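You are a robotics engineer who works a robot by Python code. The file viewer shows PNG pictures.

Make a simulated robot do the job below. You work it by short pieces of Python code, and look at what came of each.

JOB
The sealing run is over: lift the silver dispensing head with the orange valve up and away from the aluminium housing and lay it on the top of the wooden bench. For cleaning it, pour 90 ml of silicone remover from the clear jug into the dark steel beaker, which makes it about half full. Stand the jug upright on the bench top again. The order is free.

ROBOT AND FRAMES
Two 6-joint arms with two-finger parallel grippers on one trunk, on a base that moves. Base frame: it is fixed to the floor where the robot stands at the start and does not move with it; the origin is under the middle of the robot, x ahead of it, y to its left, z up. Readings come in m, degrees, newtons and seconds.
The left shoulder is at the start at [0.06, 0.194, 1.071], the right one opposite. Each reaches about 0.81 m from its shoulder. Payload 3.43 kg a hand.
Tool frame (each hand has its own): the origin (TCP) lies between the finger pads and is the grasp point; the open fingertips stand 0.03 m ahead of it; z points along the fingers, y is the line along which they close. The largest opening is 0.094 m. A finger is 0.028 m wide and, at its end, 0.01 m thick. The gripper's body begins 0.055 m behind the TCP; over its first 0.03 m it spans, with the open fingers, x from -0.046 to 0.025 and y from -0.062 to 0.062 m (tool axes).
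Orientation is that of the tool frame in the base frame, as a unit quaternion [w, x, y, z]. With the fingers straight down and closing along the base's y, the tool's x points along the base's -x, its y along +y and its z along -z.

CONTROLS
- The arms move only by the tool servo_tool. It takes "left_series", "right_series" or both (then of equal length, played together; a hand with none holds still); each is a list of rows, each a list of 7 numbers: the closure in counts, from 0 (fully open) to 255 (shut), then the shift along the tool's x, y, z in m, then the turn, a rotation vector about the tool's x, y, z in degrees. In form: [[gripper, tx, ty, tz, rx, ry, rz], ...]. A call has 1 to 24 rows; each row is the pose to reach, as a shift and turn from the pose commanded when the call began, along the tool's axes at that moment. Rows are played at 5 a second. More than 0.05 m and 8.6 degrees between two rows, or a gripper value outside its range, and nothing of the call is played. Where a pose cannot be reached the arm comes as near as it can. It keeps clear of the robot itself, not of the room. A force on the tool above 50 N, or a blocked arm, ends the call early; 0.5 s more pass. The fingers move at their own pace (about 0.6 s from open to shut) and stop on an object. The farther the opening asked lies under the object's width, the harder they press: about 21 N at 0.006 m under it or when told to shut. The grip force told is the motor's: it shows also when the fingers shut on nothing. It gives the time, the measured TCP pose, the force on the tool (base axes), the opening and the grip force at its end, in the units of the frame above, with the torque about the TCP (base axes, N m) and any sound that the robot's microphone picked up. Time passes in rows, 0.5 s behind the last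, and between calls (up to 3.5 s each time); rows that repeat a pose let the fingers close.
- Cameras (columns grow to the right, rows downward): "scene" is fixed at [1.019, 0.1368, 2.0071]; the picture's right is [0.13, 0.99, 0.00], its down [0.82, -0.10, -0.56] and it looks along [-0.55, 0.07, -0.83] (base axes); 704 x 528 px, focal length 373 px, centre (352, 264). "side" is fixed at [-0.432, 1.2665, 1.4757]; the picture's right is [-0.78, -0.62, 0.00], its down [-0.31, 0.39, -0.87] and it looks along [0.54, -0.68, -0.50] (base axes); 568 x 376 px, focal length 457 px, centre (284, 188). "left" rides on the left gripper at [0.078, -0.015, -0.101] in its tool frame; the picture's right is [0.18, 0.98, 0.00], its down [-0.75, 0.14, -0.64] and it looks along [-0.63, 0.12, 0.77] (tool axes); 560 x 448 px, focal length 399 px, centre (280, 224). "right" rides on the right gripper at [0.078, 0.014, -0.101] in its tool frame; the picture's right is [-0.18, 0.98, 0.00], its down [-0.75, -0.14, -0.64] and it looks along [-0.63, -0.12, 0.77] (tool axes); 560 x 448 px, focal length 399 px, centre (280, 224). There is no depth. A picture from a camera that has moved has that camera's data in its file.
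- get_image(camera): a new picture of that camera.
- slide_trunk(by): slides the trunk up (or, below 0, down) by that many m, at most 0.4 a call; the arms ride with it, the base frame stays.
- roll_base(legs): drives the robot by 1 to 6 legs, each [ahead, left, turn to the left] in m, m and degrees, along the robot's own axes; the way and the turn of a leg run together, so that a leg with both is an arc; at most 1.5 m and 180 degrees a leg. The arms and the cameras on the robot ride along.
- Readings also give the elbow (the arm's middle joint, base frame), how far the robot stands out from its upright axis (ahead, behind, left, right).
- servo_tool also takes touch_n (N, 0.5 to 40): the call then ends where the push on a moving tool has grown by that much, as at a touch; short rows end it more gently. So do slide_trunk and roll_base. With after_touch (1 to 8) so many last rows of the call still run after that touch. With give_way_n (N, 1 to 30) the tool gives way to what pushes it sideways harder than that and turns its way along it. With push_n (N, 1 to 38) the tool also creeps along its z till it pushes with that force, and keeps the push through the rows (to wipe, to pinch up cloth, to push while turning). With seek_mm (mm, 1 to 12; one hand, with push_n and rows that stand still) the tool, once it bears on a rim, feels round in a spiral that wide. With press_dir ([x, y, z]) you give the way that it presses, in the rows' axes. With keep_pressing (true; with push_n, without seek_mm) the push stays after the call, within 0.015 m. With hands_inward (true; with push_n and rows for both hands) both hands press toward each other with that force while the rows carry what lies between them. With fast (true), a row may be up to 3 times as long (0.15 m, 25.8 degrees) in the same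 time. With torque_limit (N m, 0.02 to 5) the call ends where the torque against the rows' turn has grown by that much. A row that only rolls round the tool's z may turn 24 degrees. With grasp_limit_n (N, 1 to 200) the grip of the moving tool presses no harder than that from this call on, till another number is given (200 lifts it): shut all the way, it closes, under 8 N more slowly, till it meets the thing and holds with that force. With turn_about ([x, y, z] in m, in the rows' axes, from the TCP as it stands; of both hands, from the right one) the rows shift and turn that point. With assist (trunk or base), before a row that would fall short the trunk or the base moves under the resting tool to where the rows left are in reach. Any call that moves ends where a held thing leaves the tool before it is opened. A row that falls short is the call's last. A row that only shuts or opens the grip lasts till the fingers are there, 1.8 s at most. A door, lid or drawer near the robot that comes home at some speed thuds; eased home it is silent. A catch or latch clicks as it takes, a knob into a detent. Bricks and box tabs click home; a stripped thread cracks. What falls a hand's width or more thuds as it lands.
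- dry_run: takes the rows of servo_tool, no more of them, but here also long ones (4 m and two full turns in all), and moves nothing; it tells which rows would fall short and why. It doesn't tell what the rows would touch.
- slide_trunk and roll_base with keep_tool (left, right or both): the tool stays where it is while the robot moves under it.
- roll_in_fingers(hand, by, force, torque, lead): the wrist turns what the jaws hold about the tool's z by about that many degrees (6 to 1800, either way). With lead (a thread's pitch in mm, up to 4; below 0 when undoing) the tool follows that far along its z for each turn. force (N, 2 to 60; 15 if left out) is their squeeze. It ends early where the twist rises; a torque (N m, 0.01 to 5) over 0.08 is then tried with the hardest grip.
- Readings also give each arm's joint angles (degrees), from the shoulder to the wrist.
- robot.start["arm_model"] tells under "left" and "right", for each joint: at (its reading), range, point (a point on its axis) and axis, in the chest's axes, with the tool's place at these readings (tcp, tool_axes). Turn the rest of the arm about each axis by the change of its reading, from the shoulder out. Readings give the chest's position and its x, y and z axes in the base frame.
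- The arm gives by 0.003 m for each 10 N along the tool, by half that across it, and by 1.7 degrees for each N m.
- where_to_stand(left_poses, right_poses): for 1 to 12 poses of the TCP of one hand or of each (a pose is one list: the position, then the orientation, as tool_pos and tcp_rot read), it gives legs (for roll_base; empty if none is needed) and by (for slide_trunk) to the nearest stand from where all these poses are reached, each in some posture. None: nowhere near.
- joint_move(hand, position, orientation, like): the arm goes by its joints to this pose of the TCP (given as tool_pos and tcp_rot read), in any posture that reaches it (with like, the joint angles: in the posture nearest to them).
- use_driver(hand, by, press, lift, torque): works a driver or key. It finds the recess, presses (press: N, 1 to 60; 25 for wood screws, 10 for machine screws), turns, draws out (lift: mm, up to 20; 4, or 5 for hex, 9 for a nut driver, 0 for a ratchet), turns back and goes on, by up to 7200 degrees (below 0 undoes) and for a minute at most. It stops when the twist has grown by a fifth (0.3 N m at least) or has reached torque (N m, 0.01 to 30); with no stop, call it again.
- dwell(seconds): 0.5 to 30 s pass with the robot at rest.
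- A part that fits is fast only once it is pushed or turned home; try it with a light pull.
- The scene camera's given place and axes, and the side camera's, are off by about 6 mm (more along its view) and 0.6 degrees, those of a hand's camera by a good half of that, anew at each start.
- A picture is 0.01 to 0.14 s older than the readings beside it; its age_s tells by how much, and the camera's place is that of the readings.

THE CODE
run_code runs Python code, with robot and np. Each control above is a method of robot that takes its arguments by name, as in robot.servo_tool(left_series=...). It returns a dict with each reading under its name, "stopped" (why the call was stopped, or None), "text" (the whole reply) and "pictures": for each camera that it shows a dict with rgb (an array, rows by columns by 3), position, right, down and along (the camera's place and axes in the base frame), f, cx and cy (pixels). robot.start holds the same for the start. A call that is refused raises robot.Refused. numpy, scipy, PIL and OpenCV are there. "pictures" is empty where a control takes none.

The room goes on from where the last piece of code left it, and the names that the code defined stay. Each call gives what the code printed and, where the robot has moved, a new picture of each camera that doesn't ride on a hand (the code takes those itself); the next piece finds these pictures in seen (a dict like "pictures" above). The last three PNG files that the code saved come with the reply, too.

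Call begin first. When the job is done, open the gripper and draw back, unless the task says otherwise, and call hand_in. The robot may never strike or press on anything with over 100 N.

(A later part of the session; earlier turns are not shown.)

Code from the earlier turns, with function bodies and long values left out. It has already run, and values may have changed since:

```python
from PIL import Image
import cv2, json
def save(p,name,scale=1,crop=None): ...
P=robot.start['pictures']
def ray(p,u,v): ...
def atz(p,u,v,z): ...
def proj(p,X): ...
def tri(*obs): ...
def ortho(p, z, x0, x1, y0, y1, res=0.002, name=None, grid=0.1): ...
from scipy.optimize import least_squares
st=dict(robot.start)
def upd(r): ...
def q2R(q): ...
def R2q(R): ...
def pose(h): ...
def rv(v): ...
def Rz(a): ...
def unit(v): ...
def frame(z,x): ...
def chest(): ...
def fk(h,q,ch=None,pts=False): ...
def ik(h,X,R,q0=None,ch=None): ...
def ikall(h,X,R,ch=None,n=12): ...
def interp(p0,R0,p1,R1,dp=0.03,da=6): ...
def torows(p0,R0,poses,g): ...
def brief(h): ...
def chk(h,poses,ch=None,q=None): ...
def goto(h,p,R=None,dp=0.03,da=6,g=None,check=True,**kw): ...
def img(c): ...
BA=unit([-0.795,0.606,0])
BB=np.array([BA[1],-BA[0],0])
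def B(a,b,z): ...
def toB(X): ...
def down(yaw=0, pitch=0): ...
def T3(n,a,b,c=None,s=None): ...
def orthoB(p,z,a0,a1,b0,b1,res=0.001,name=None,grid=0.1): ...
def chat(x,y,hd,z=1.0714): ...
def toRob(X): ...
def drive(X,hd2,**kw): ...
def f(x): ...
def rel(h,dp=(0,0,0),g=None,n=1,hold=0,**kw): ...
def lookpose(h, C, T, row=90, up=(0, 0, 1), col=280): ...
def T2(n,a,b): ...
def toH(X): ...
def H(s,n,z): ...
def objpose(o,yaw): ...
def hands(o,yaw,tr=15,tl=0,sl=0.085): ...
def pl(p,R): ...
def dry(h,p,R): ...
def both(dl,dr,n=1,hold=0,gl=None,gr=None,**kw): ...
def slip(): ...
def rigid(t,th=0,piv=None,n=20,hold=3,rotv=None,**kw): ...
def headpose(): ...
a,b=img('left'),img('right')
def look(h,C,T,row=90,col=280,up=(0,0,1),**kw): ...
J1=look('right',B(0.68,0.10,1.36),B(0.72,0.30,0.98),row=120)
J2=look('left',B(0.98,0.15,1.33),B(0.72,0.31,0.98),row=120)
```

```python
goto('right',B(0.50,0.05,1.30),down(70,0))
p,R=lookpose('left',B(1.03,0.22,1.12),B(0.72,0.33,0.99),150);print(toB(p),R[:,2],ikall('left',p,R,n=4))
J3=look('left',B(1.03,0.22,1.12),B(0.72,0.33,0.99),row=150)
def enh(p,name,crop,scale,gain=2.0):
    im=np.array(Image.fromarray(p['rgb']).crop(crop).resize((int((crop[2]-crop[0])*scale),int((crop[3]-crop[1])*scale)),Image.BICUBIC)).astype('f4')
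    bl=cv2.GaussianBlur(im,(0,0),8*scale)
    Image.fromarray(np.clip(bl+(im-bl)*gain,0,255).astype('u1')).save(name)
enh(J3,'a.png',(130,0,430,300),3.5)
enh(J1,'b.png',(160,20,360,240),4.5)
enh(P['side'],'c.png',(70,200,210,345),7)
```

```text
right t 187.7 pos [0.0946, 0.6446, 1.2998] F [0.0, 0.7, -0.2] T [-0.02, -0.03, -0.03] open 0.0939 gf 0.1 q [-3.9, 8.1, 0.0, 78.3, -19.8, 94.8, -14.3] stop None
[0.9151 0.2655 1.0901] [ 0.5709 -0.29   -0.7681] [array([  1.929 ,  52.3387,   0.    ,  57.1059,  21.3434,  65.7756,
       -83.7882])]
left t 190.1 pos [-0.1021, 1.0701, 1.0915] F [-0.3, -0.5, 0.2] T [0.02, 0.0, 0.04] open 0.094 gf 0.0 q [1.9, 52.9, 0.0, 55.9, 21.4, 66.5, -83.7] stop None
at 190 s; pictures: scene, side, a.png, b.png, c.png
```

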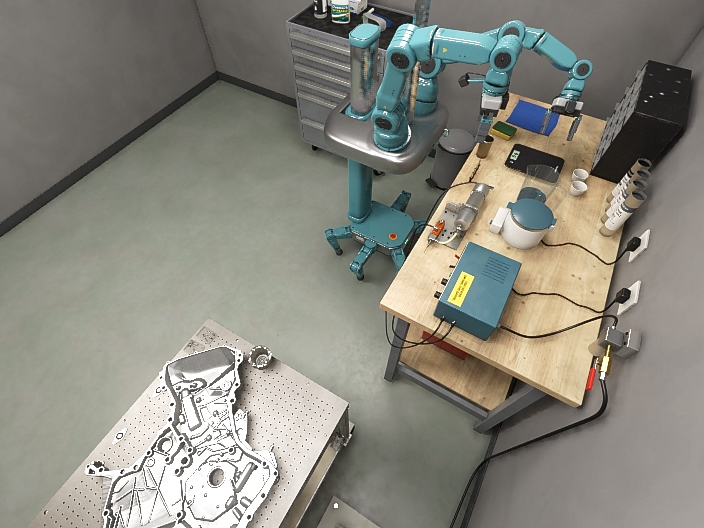

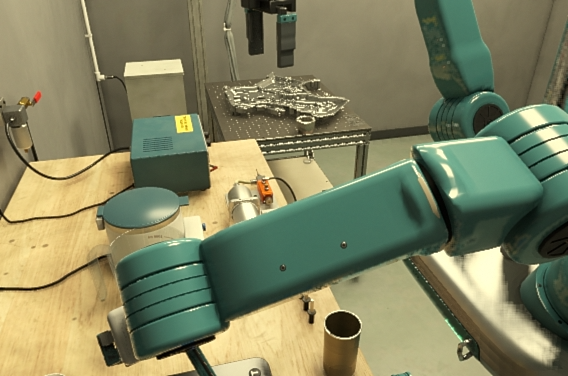

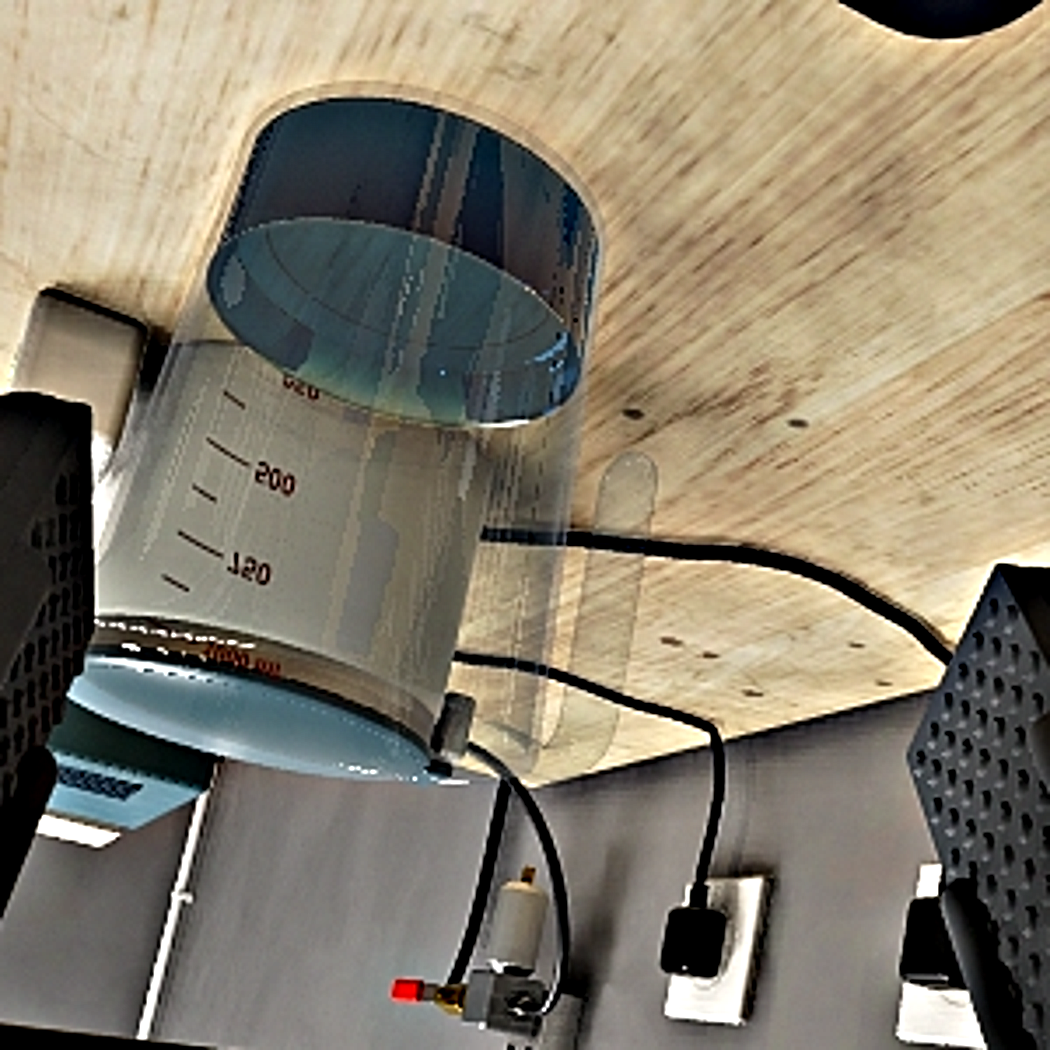

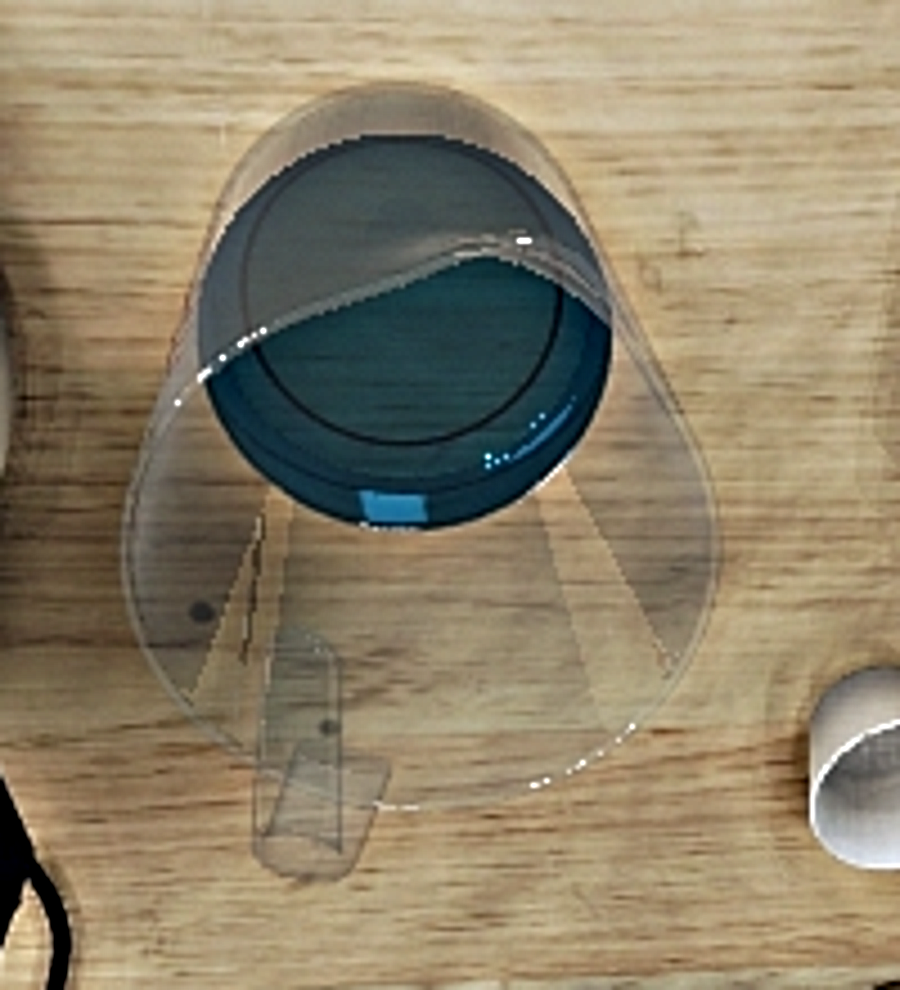

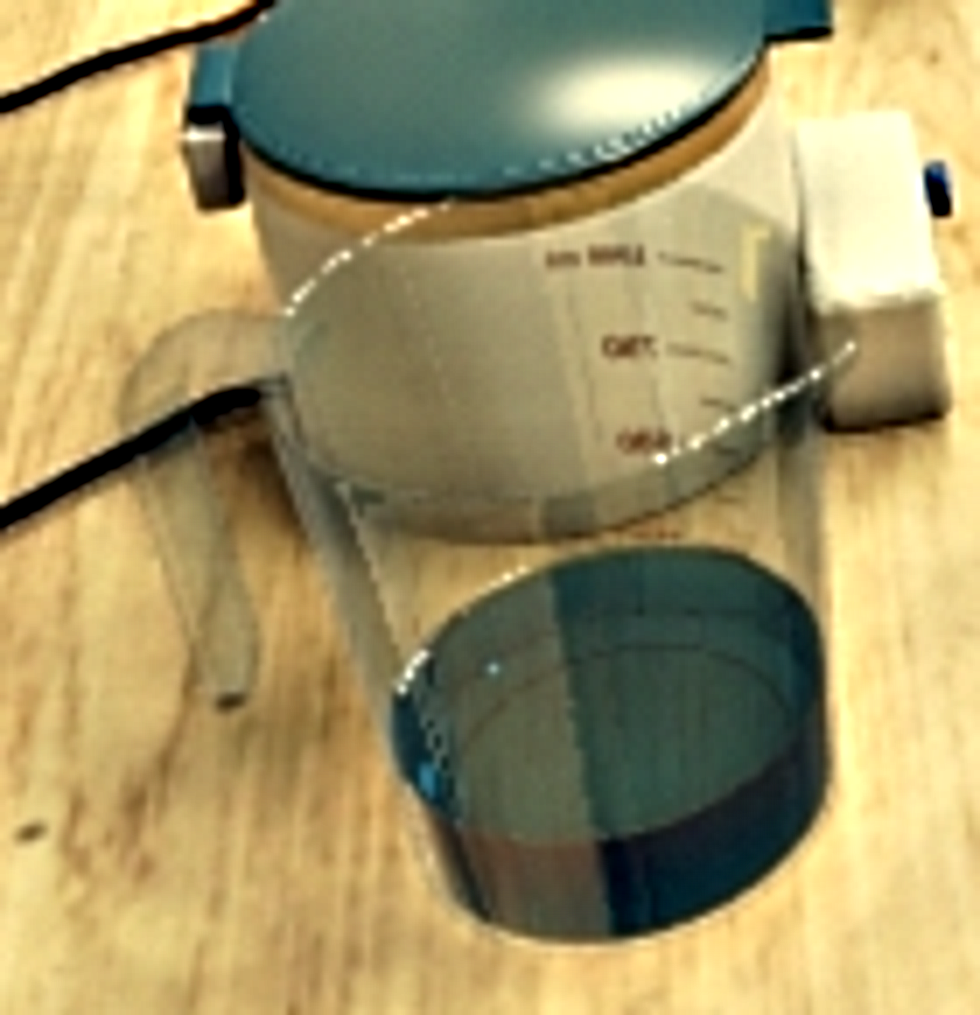

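```python
def cp(p,o,s,L): return [(p,o[0]+u/s,o[1]+v/s) for u,v in L]
j1=lambda L:cp(J1,(160,20),4.5,L);j3=lambda L:cp(J3,(130,0),3.5,L);j2=lambda L:cp(J2,(0,0),2,L);sd=lambda L:cp(P['side'],(70,200),7,L)
def fitcirc(obs,x0,fix=None):
    def f(x):
        x=x.copy()
        if fix: 
            for k,v in fix.items(): x[k]=v
        return [np.linalg.norm(atz(p,u,v,x[2])[:2]-x[:2])-x[3] for p,u,v in obs]
    s=least_squares(f,np.array(x0,float));x=s.x.copy()
    if fix:
        for k,v in fix.items(): x[k]=v
    return x,np.abs(s.fun).max()
c0=B(0.72,0.30,0.94)
liq=j1([(405,134),(198,330),(400,529),(612,335),(260,185),(550,188),(258,472),(555,470)])+j3([(208,285),(330,217),(450,245),(583,370),(490,427),(370,407),(260,355)])+j2([(434,195),(505,136),(596,210),(530,272)])
x,e=fitcirc(liq,[*c0,0.045]);print('liquid',toB(x[:3]),x[3],e);JL=x
base=j1([(400,82),(300,115),(500,115)])+j3([(350,80),(450,100),(560,160),(270,105)])+j2([(520,101),(470,115),(575,122)])
x,e=fitcirc(base,[*c0,0.045],{0:JL[0],1:JL[1]});print('base',toB(x[:3]),x[3],e)
rim=j1([(122,550),(720,540),(410,808),(185,712),(630,728),(535,785)])+j3([(400,772),(345,768)])+j2([(560,397),(378,330)])
x,e=fitcirc(rim,[*B(0.72,0.3,1.07),0.055],{0:JL[0],1:JL[1]});print('rim',toB(x[:3]),x[3],e)
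x,e=fitcirc(rim[:6],[*B(0.72,0.3,1.07),0.055],{0:JL[0],1:JL[1]});print('rim',toB(x[:3]),x[3],e)
for n,obs in dict(tip=j1([(300,632)])+j3([(632,452)]),top=j1([(305,872)])+j3([(598,765)]),spout=j1([(500,240)])+j2([(398,243)])).items():
    X,e=tri(*obs);print(n,toB(X),e)
for n,obs in dict(t1000=j3([(205,655)])+sd([(645,256)]),t750=j3([(222,555)])+sd([(668,349)])).items():
    X,e=tri(*obs);print(n,toB(X),e)
```

```text
liquid [0.6907 0.293  0.9398] 0.05021383063827802 0.002761572394703579
base [0.6907 0.293  0.9043] 0.04985404289950494 0.0036382859323117953
rim [0.6907 0.293  1.0646] 0.04987558608396133 0.010079665260901469
rim [0.6907 0.293  1.0409] 0.06038637045812172 0.00029715409020719674
tip [0.6591 0.3797 0.9299] [0.0013, 0.0013]
top [0.6611 0.3862 1.0281] [0.0031, 0.0031]
spout [0.7057 0.2287 1.0377] [0.0026, 0.0026]
t1000 [0.6465 0.2692 1.0287] [0.0027, 0.0027]
t750 [0.6438 0.2675 0.9989] [0.0025, 0.0025]
at 190 s; pictures: none, as the robot has not moved
```

```python
goto('left',B(0.98,0.12,1.22),down(0,10))
K1=look('left',B(0.875,0.02,1.25),B(0.87,0.04,0.95),row=60,up=BB);save(K1,'a.png',4,(180,0,380,160))
K2=look('left',B(1.07,-0.02,1.17),B(0.87,0.04,0.97),row=90);save(K2,'b.png',4,(180,0,380,190))
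goto('left',B(1.10,0.05,1.25),down(20,0))
K3=look('right',B(0.76,-0.02,1.25),B(0.87,0.04,0.99),row=80,up=BA+BB);save(K3,'c.png',4,(180,0,380,160))
```

```text
left t 192.8 pos [-0.2464, 0.9911, 1.2198] F [-0.8, -0.5, 0.3] T [0.02, 0.02, -0.01] open 0.094 gf 0.0 q [-10.6, 17.7, 0.0, 86.7, -14.0, 72.2, -39.1] stop None
left t 195.3 pos [-0.1952, 0.8943, 1.1347] F [-1.0, -1.1, 0.1] T [-0.03, -0.03, -0.01] open 0.094 gf 0.1 q [-19.4, 31.3, 0.0, 90.6, -10.2, 76.7, 26.2] stop None
left t 199.4 pos [-0.2921, 0.9027, 1.1089] F [0.6, 0.1, -0.1] T [-0.02, 0.0, 0.01] open 0.094 gf 0.0 q [1.8, 8.4, 0.0, 122.7, 7.8, 46.1, -82.1] stop None
left t 201.9 pos [-0.3811, 1.0101, 1.2521] F [0.3, -0.8, 0.7] T [0.03, -0.01, -0.02] open 0.094 gf 0.1 q [0.0, 7.3, 0.0, 87.7, -20.0, 85.4, -31.1] stop None
right t 204.7 pos [-0.1718, 0.8303, 1.1539] F [0.3, -0.6, 0.5] T [-0.01, 0.02, 0.0] open 0.0939 gf 0.1 q [-33.7, 28.9, 0.0, 97.0, -4.9, 62.8, -7.8] stop None
at 205 s; pictures: scene, side, a.png, b.png, c.png
```

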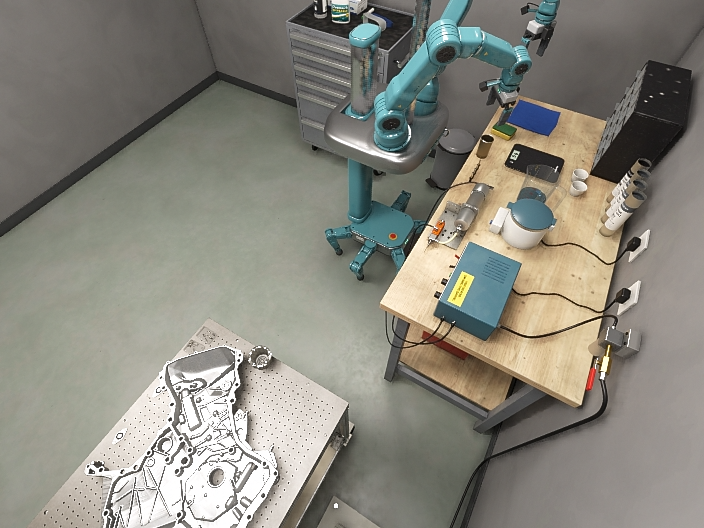

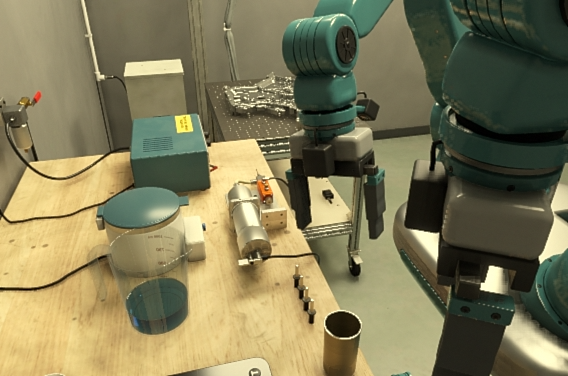

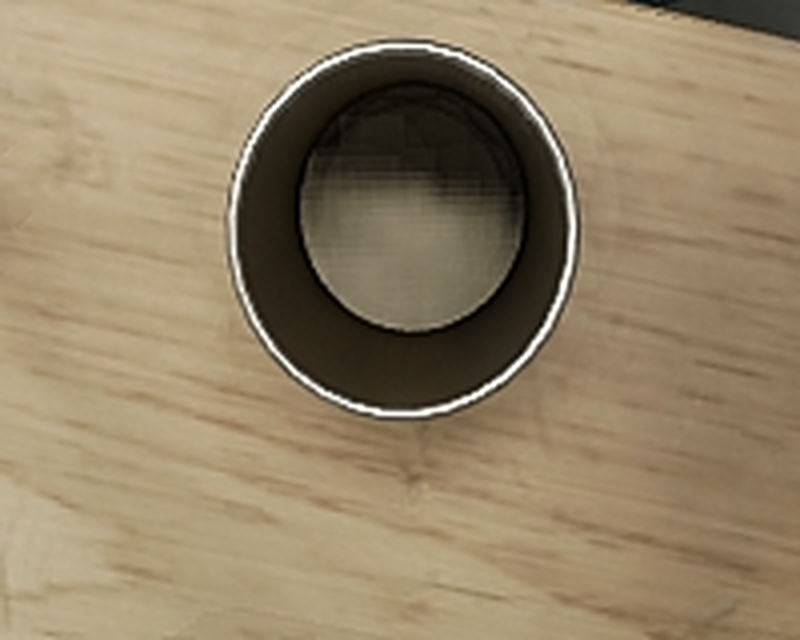

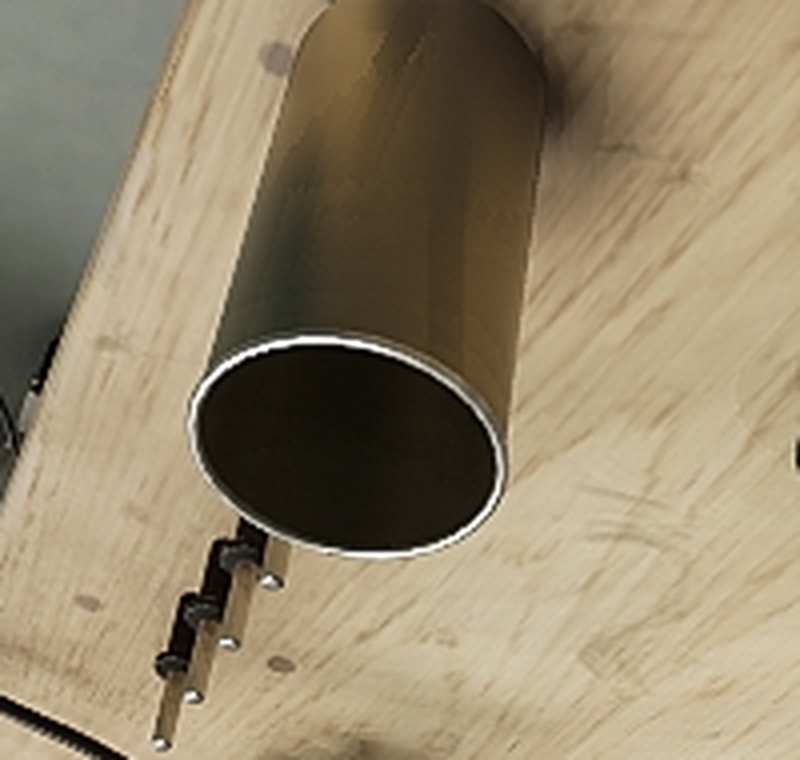

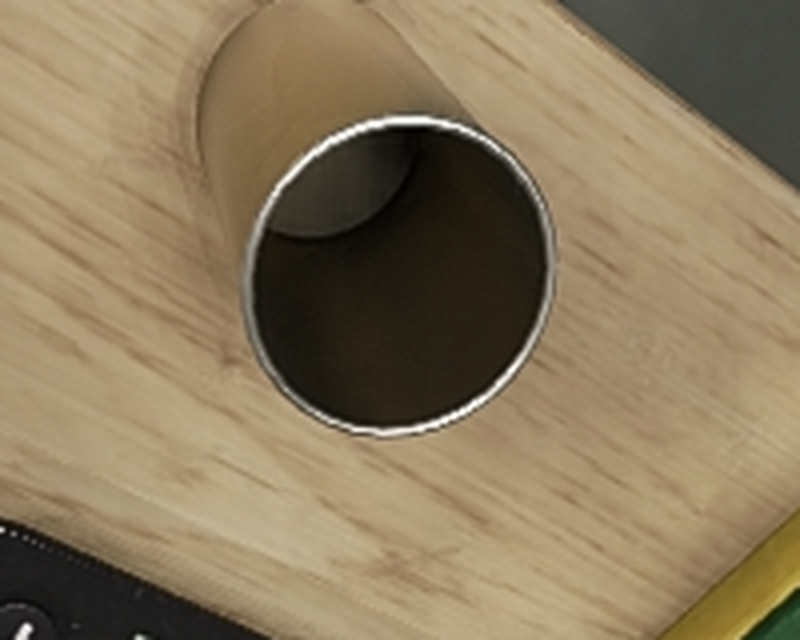

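```python
k1=lambda L:cp(K1,(180,0),4,L);k2=lambda L:cp(K2,(180,0),4,L);k3=lambda L:cp(K3,(180,0),4,L)
def circ3(c,r,n=72): 
    t=np.linspace(0,2*np.pi,n,endpoint=False);return np.array(c)+r*np.stack([np.cos(t),np.sin(t),0*t],1)
from scipy.ndimage import map_coordinates
def ringpts(p,c,r,w=0.004):
    g=p['rgb'].astype('f4').min(2);out=[]
    for t in np.linspace(0,2*np.pi,48,endpoint=False):
        rs=np.linspace(r-w,r+w,33);uv=np.array([proj(p,np.array(c)+k*np.array([np.cos(t),np.sin(t),0])) for k in rs])
        v=map_coordinates(g,[uv[:,1]-.5,uv[:,0]-.5],order=3);i=np.argmax(v)
        if v[i]>190 and 0<i<32: out.append((p,*uv[i]))
    return out
r1=k1([(405,46),(233,228),(403,414),(573,230)]);r2=k2([(320,341),(194,415),(390,553),(501,470)]);r3=k3([(415,121),(249,290),(390,432),(551,265)])
x,e=fitcirc(r1+r2,[*B(0.87,0.04,1.0),0.025]);print('rim L',toB(x[:3]),x[3],e)
o1=ringpts(K1,x[:3],x[3]);o2=ringpts(K2,x[:3],x[3])
x,e=fitcirc(o1+o2,x);print('rim L',toB(x[:3]),x[3],e,len(o1),len(o2));BK=x
x3,e=fitcirc(r3,BK,{3:BK[3]});print('rim R',toB(x3[:3]),e)
x3,e=fitcirc(r3,BK,{2:BK[2]});print('rim R',toB(x3[:3]),x3[3],e)
inner=k1([(405,54),(239,228),(403,408),(566,230)]);x,e=fitcirc(inner,BK,{2:BK[2]});print('inner',toB(x[:3]),x[3],e);RI=x[3]
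outer=k1([(405,39),(226,228),(403,421),(580,230)]);x,e=fitcirc(outer,BK,{2:BK[2]});print('outer',toB(x[:3]),x[3],e)
bot=k1([(413,80),(296,207),(413,337),(530,207)])
x,e=fitcirc(bot,[*BK[:2],0.91,RI],{3:RI});print('floor',toB(x[:3]),e)
x,e=fitcirc(bot,[*BK[:2],0.91,RI],{2:0.909});print('floor',toB(x[:3]),x[3],e)
sil=k2([(300,35),(215,350),(547,85),(512,410)])
for p,u,v in sil:
    o,d=ray(p,u,v);m=unit(np.cross(d,[0,0,1]));print('outer r',abs((o-BK[:3])@m))
print('pin top',tri(*k2([(272,582)]),(P['side'],311,299))[0][2])
```

```text
rim L [0.8686 0.0349 0.9912] 0.025535824029085656 0.0006324993823530675
rim L [0.8686 0.0349 0.9915] 0.02563483772024836 0.0009173305130827612 48 37
rim R [0.8663 0.032  0.9928] 8.328353156109025e-05
rim R [0.8669 0.0323 0.9915] 0.02576412354909525 8.392573108668283e-05
inner [0.8687 0.0354 0.9915] 0.024659248895917016 1.5580572375599455e-05
outer [0.8688 0.0355 0.9915] 0.02664744076200179 2.8930495553480123e-05
floor [0.8687 0.0362 0.8875] 0.00012296989449581824
floor [0.8689 0.0353 0.909 ] 0.023202128565949758 0.00011621051488673942
outer r 0.024326740348278274
outer r 0.025298548885981036
outer r 0.023306926934643993
outer r 0.025482509427507613
pin top 0.9562742082468603
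at 205 s; pictures: none, as the robot has not moved
```

```python
goto('right',B(0.66,0.05,1.22),down(40,10))
r=drive(B(0.795,-0.322,0),52.7)
JC=JL[:3]*[1,1,0]
def jdir(ang): return np.array([np.cos(np.radians(ang)),np.sin(np.radians(ang)),0])
hang=32.7
for z in(1.14,1.025):
    for ang in(32.7,90,142.7):
        print(z,ang,[q.round(0) for q in ikall('right',JC+0.088*jdir(ang)+[0,0,z],down(ang,25),n=2)][:1])
goto('right',JC+0.07*jdir(hang)+[0,0,1.13],down(hang,20))
M1=img('right');enh(M1,'a.png',(100,0,460,300),3,2.0)
```

```text
right t 207.3 pos [-0.0318, 0.7428, 1.2218] F [-0.4, -0.9, -0.6] T [-0.01, -0.01, 0.01] open 0.0939 gf 0.0 q [-25.4, 9.3, 0.0, 104.1, -26.0, 69.1, 46.0] stop None
None [-0.365, 0.5299, 52.2] [ 0.7957 -0.3212  0.    ]
1.14 32.7 [array([-15.,  59.,   0.,  40., -35.,  67.,  40.])]
1.14 90 [array([-15.,  59.,   0.,  40., -10.,  64., -23.])]
1.14 142.7 [array([-15.,  58.,   0.,  40.,   5.,  80., -76.])]
1.025 32.7 [array([-11.,  62.,   0.,  55., -42.,  50.,  50.])]
1.025 90 [array([-11.,  62.,   0.,  55., -11.,  45., -24.])]
1.025 142.7 [array([-11.,  62.,   0.,  55.,   6.,  62., -82.])]
right t 211.6 pos [0.1485, 0.9908, 1.1306] F [0.1, 0.6, 0.2] T [0.03, 0.0, -0.03] open 0.0939 gf 0.0 q [-14.4, 59.1, 0.0, 39.5, -31.6, 71.1, 38.8] stop None
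at 212 s; pictures: scene, side, a.png
```

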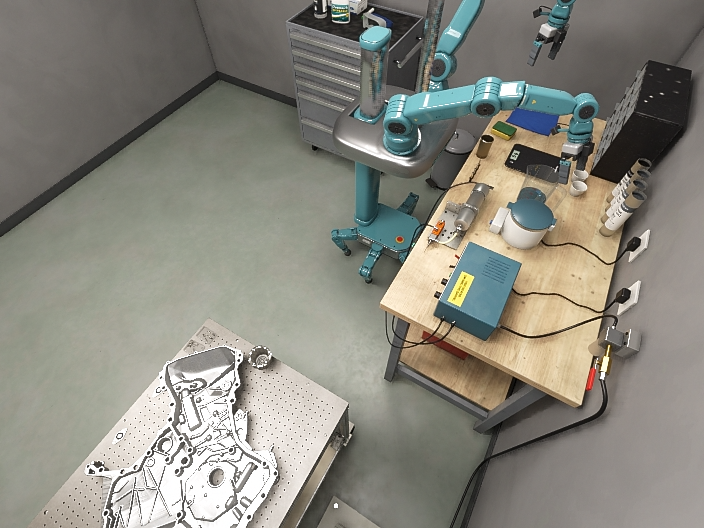

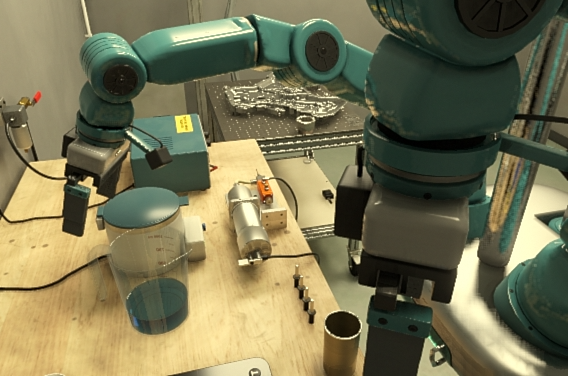

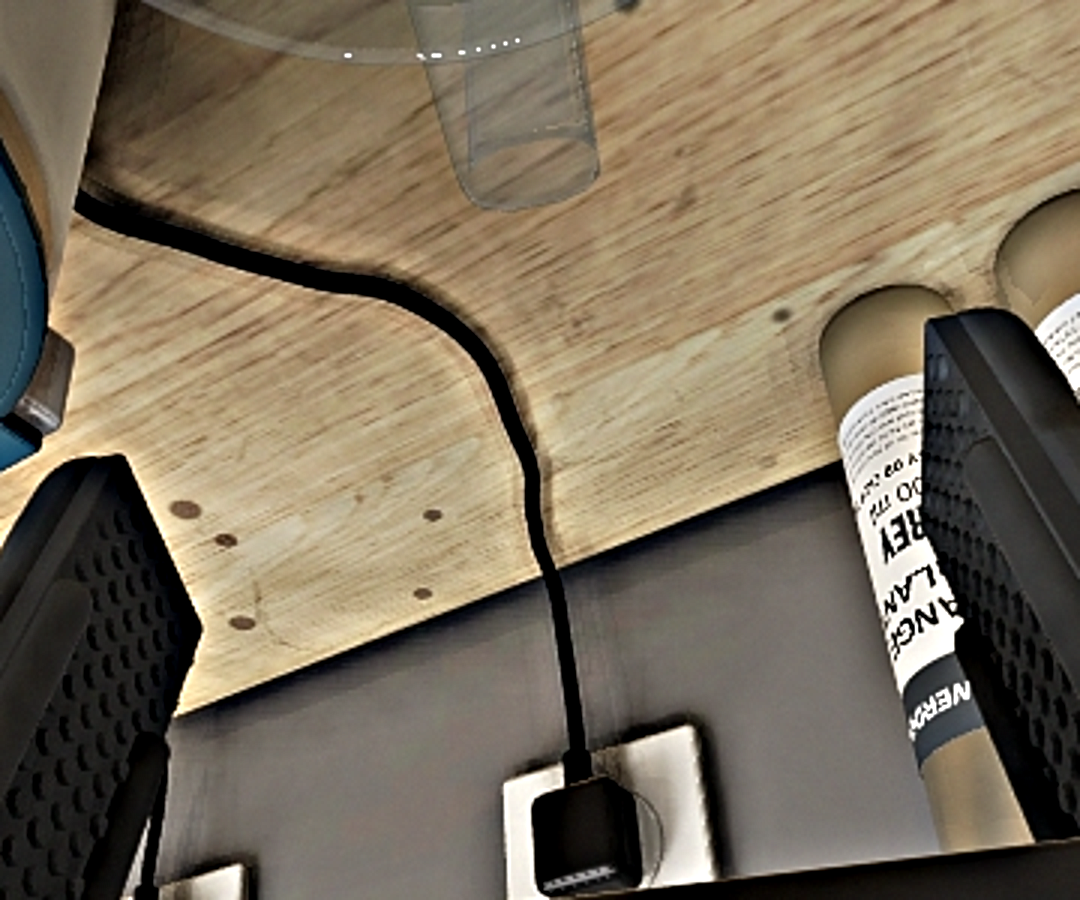

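```python
goto('right',JC+0.0*jdir(hang)+[0,0,1.135],down(hang,8))
M2=img('right');enh(M2,'a.png',(100,0,460,300),3,2.0)
m1=lambda L:cp(M1,(100,0),3,L)
def toJ(X,ang=None):
    d=jdir(hang if ang is None else ang);v=X-JC;return np.array([v@d,v@np.array([-d[1],d[0],0]),v[2]])
for z in(1.02,1.03): print(z,[toJ(atz(p,u,v,z)) for p,u,v in m1([(408,0),(578,0),(462,185),(599,175),(520,210)])])
print([np.linalg.norm(toJ(atz(p,u,v,1.04))[:2]) for p,u,v in m1([(150,8),(280,52),(420,64),(560,35)])])
```

```text
right t 212.9 pos [0.0907, 0.956, 1.1331] F [-0.5, -0.1, -0.3] T [0.0, 0.02, 0.0] open 0.0939 gf 0.1 q [-16.7, 51.4, 0.0, 52.9, -24.9, 75.8, 41.0] stop None
1.02 [array([ 0.0616, -0.0134,  1.02  ]), array([0.0671, 0.0116, 1.02  ]), array([ 0.0948, -0.0131,  1.02  ]), array([0.0981, 0.0105, 1.02  ]), array([ 0.1021, -0.0043,  1.02  ])]
1.03 [array([ 0.056, -0.012,  1.03 ]), array([0.0612, 0.0117, 1.03  ]), array([ 0.0873, -0.0116,  1.03  ]), array([0.0905, 0.0107, 1.03  ]), array([ 0.0943, -0.0033,  1.03  ])]
[np.float64(0.06228400857281337), np.float64(0.061201857816427147), np.float64(0.06053321473328452), np.float64(0.06020632789015708)]
at 213 s; pictures: scene, side, a.png
```

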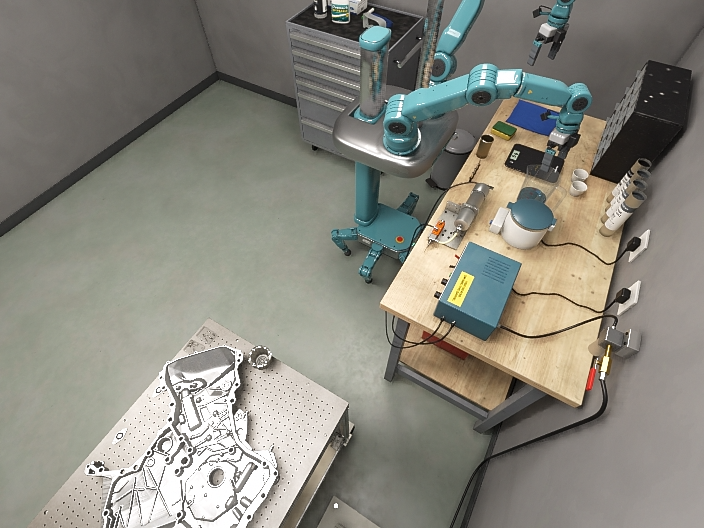

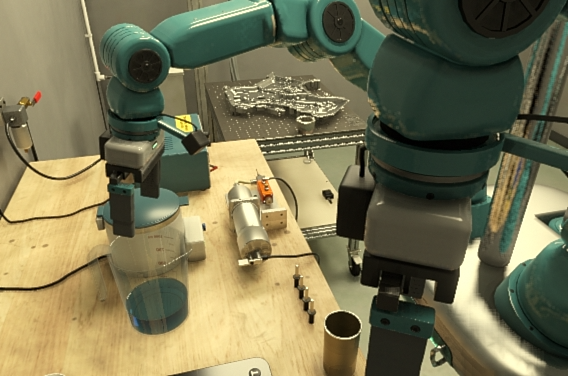

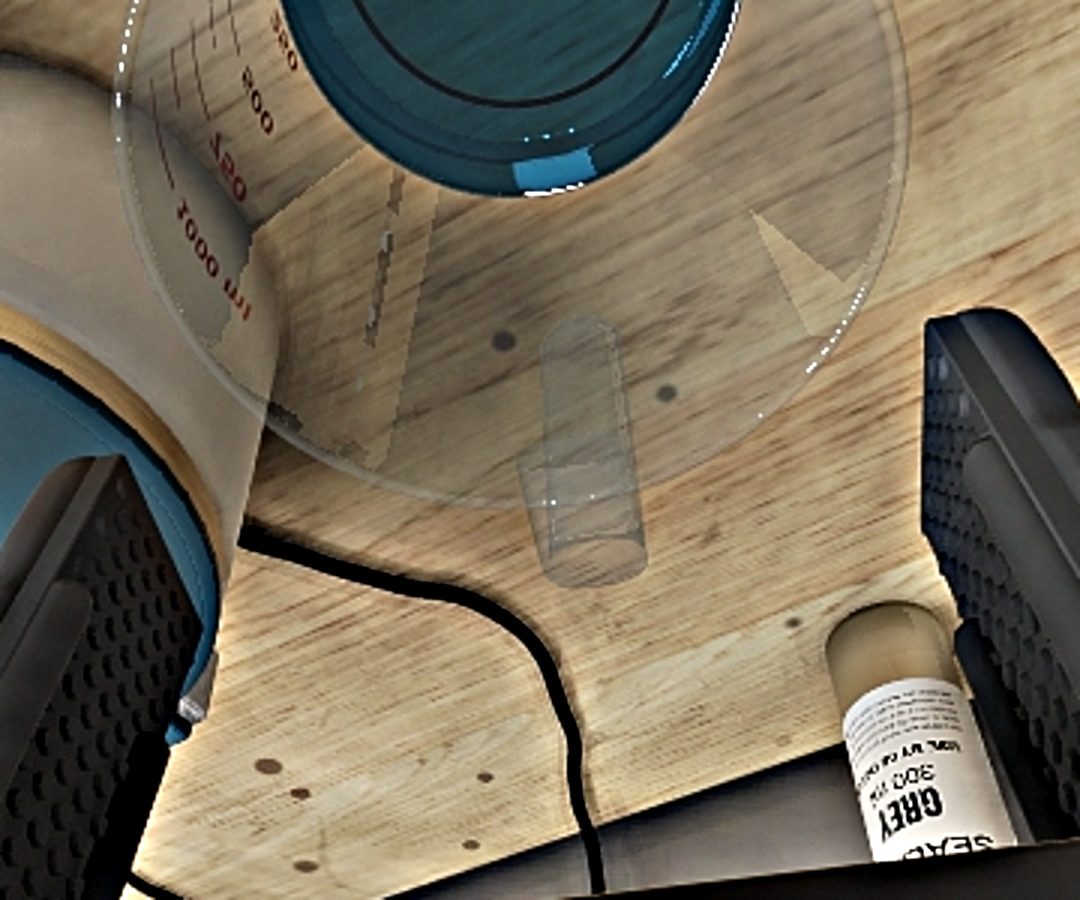

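```python
m2=lambda L:cp(M2,(100,0),3,L)
rimR=m2([(112,100),(150,290),(265,425),(400,492),(540,508),(700,462),(850,325),(910,130)])+m1([(150,8),(280,52),(420,64),(560,35)])+j1([(122,550),(720,540),(410,808),(185,712),(630,728),(535,785)])
x,e=fitcirc(rimR,[*JC[:2],1.04,0.06]);print('rim',toB(x[:3]),x[3],e);JR=x
liqR=m2([(280,0),(330,95),(420,172),(530,197),(640,160),(735,20)])+liq[:8]
x,e=fitcirc(liqR,JL);print('liq',toB(x[:3]),x[3],e)
x,e=fitcirc(liqR,JL,{0:JR[0],1:JR[1]});print('liq',toB(x[:3]),x[3],e)
JC=np.array([JR[0],JR[1],0])
for z in(1.02,1.03): print(z,[toJ(atz(p,u,v,z)) for p,u,v in m2([(517,462),(637,458),(542,565),(648,560),(595,587)])])
print('tip',toJ(tri(*m2([(582,316)]),*j3([(632,452)]))[0]))
def onplane(p,u,v,X0,n):
    o,d=ray(p,u,v);return o+d*((X0-o)@n)/(d@n)
nn=np.cross([0,0,1],jdir(hang))
print('side profile',[toJ(onplane(p,u,v,JC,nn)).round(3).tolist() for p,u,v in j3([(632,450),(598,520),(652,520),(572,660),(630,660),(600,765),(550,735),(615,730),(545,785),(555,560),(540,700)])])
print('side cam',[toJ(onplane(p,u,v,JC,nn)).round(3).tolist() for p,u,v in sd([(232,705),(190,620),(250,620),(135,480),(205,450),(122,400),(200,312),(280,320),(190,385)])])
```

```text
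rim [0.691  0.2917 1.0438] 0.06022573134583783 0.001428913179994551
liq [0.6913 0.2953 0.9298] 0.05182156438222815 0.000975592240062037
liq [0.691  0.2917 0.9375] 0.0507343002084233 0.0022248379342489077
1.02 [array([ 0.0674, -0.0114,  1.02  ]), array([0.0714, 0.0138, 1.02  ]), array([ 0.0979, -0.0114,  1.02  ]), array([0.1012, 0.0129, 1.02  ]), array([ 0.1074, -0.0004,  1.02  ])]
1.03 [array([ 0.0597, -0.0101,  1.03  ]), array([0.0634, 0.0139, 1.03  ]), array([ 0.0886, -0.0101,  1.03  ]), array([0.0918, 0.013 , 1.03  ]), array([0.0976, 0.0004, 1.03  ])]
tip [0.0905 0.004  0.9327]
side profile [[0.095, 0.0, 0.93], [0.087, 0.0, 0.957], [0.109, 0.0, 0.947], [0.088, -0.0, 1.001], [0.111, -0.0, 0.993], [0.107, -0.0, 1.028], [0.085, -0.0, 1.026], [0.111, -0.0, 1.016], [0.087, -0.0, 1.04], [0.073, -0.0, 0.975], [0.078, -0.0, 1.017]]
side cam [[0.092, 0.0, 0.925], [0.097, 0.0, 0.952], [0.082, -0.0, 0.953], [0.101, -0.0, 0.994], [0.082, -0.0, 1.005], [0.099, 0.0, 1.018], [0.075, -0.0, 1.044], [0.056, -0.0, 1.044], [0.082, -0.0, 1.023]]
at 213 s; pictures: none, as the robot has not moved
```

```python
RH=down(hang,22);GH=JC+0.091*jdir(hang)+0.0005*nn+[0,0,1.025]
goto('right',GH-0.085*RH[:,2]+0.01*jdir(hang),RH,g=110)
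goto('right',GH,RH,dp=0.01,touch_n=4)
M3=img('right');enh(M3,'a.png',(100,0,460,300),3,1.6)
save(img('side'),'b.png',5,(50,150,230,350))
r=upd(robot.dwell(seconds=6));print(st['right_mean force'],st['right_ft_torque'],st['left_mean force'])
```

```text
right t 213.9 pos [0.1494, 0.9904, 1.1023] F [0.3, -0.4, -0.4] T [-0.01, 0.04, -0.02] open 0.0539 gf 0.2 q [-13.9, 56.9, 0.0, 49.8, -34.9, 62.5, 43.8] stop None
right t 217.5 pos [0.1655, 1.0045, 1.0276] F [0.4, 0.2, 0.3] T [0.01, 0.04, -0.01] open 0.0539 gf 0.0 q [-10.5, 65.6, 0.0, 46.1, -36.4, 56.5, 44.2] stop None
[-0.04, 0.02, 0.05] [0.0, 0.01, 0.01] [0.0, -0.04, -0.04]
at 224 s; pictures: scene, side, a.png, b.png
```

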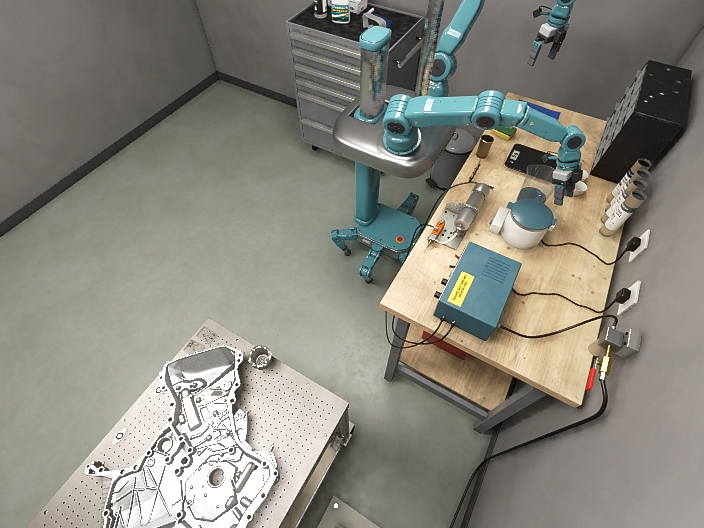

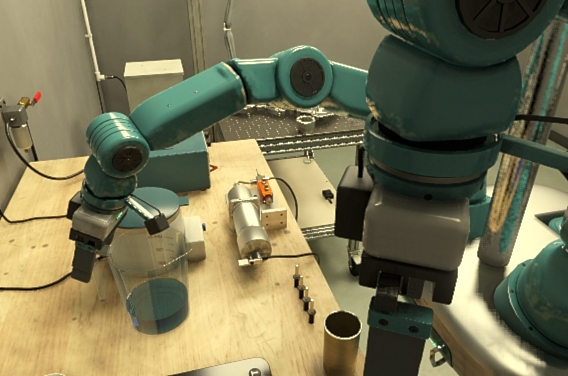

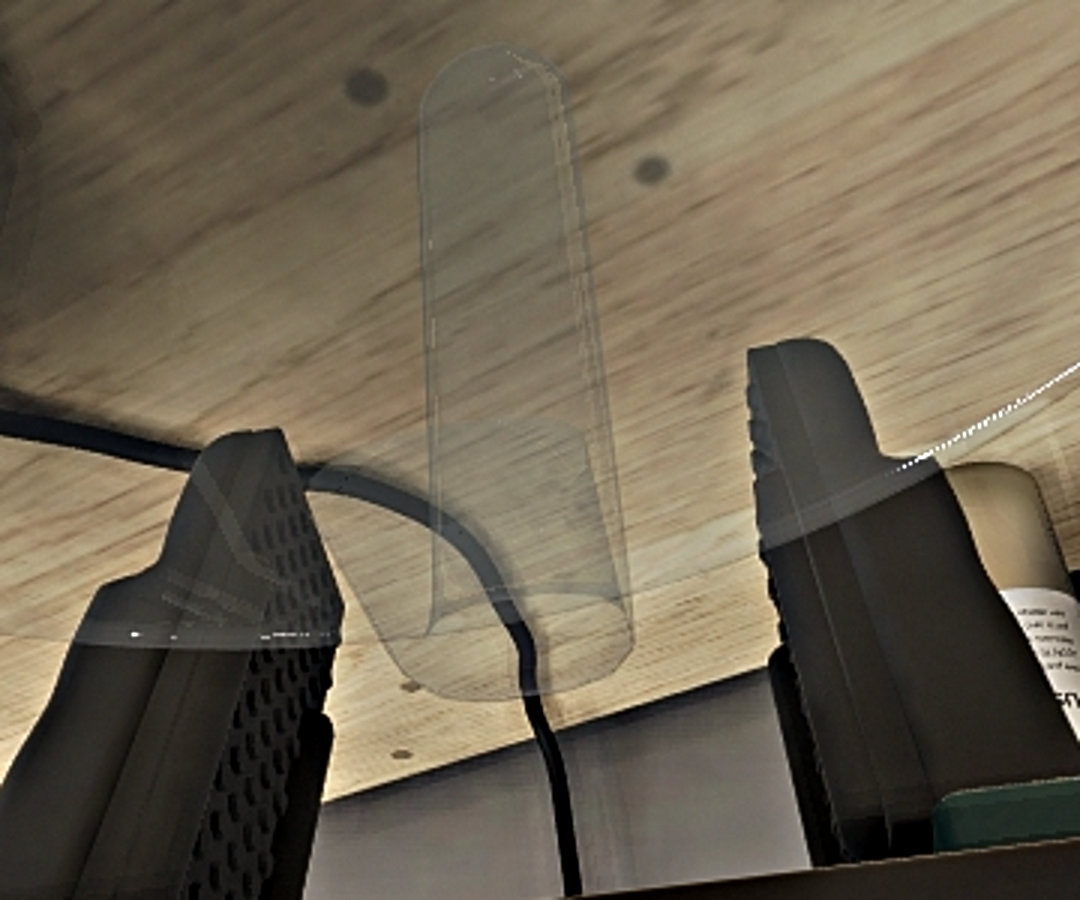

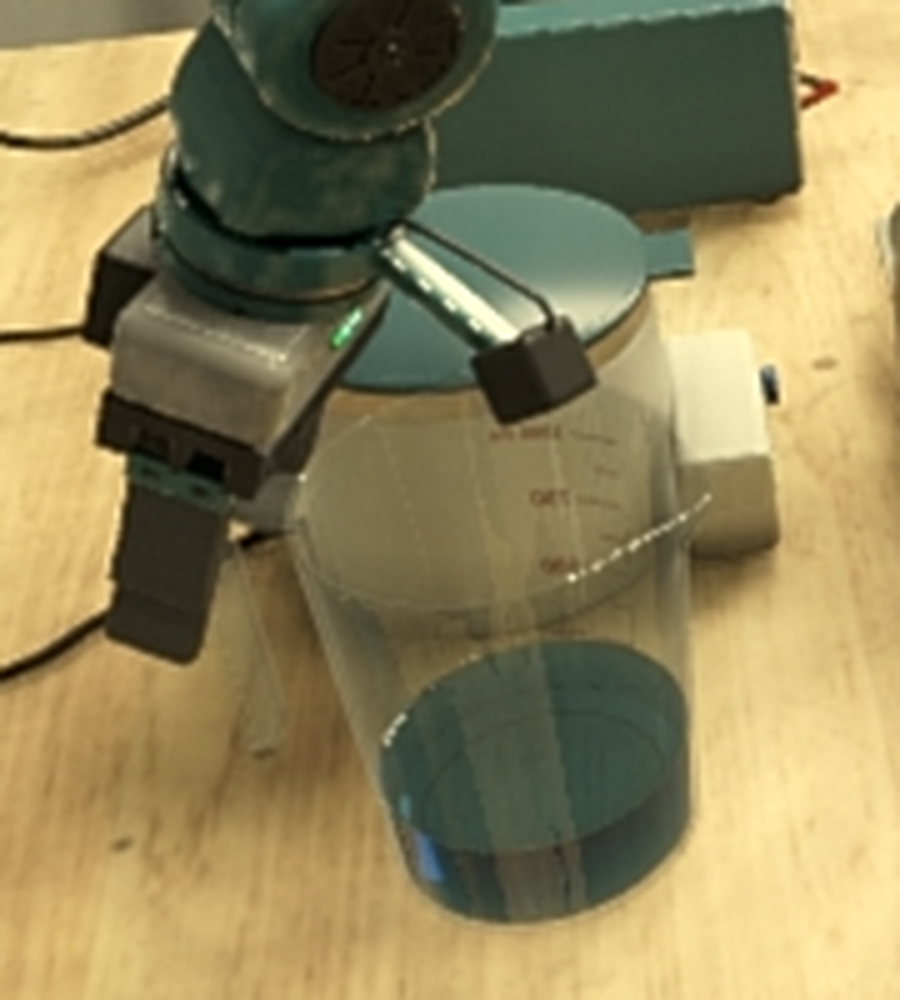

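```python
m3=lambda L:cp(M3,(100,0),3,L)
p0,R0=pose('right')
E=[atz(p,u,v,1.028) for p,u,v in m3([(405,672),(634,645),(520,698)])];print([toJ(e) for e in E],[R0.T@(e-p0) for e in E],toJ(p0))
print('tip',toJ(tri(*m3([(495,42)]),*m2([(582,316)]),*j3([(632,452)]))[0]))
dy=((R0.T@(E[0]-p0))[1]+(R0.T@(E[1]-p0))[1])/2
rel('right',R0[:,1]*dy-0.004*jdir(hang)+[0,0,-0.003],hold=2)
rel('right',g=255,hold=4);print(st['right_mean force'])
M4=img('right')
rel('right',[0,0,0.008],n=4,hold=6);print(st['right_mean force'])
M5=img('right');enh(M4,'a.png',(100,0,460,300),2.5,1.6);enh(M5,'b.png',(100,0,460,300),2.5,1.6)
save(img('side'),'c.png',5,(50,150,230,350))
```

```text
[array([ 0.095 , -0.0131,  1.028 ]), array([0.0966, 0.0123, 1.028 ]), array([ 0.1051, -0.0021,  1.028 ])] [array([-0.0039, -0.0147,  0.0011]), array([-0.0053,  0.0108,  0.0017]), array([-0.0132, -0.0036,  0.0049])] [0.091  0.0016 1.0276]
tip [0.0896 0.0039 0.9325]
right t 224.4 pos [0.1633, 1.0019, 1.0226] F [-0.5, 0.2, 0.1] T [0.01, 0.03, -0.01] open 0.0539 gf 0.1 q [-10.4, 64.4, 0.0, 49.4, -37.3, 54.7, 45.6] stop None
right t 225.8 pos [0.1638, 1.0012, 1.0246] F [1.4, 1.5, 1.4] T [-0.17, -0.07, 0.07] open 0.0262 gf 20.9 q [-10.5, 64.1, 0.0, 50.2, -38.0, 54.3, 46.2] stop None
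[1.02, 0.58, 0.5]
right t 227.9 pos [0.1635, 1.0009, 1.0317] F [-0.5, 0.2, -2.3] T [-0.02, -0.1, 0.01] open 0.0262 gf 21.4 q [-10.7, 63.5, 0.0, 49.9, -37.6, 54.7, 45.9] stop None
[-0.17, -0.22, -2.72]
at 228 s; pictures: scene, side, a.png, b.png, c.png
```

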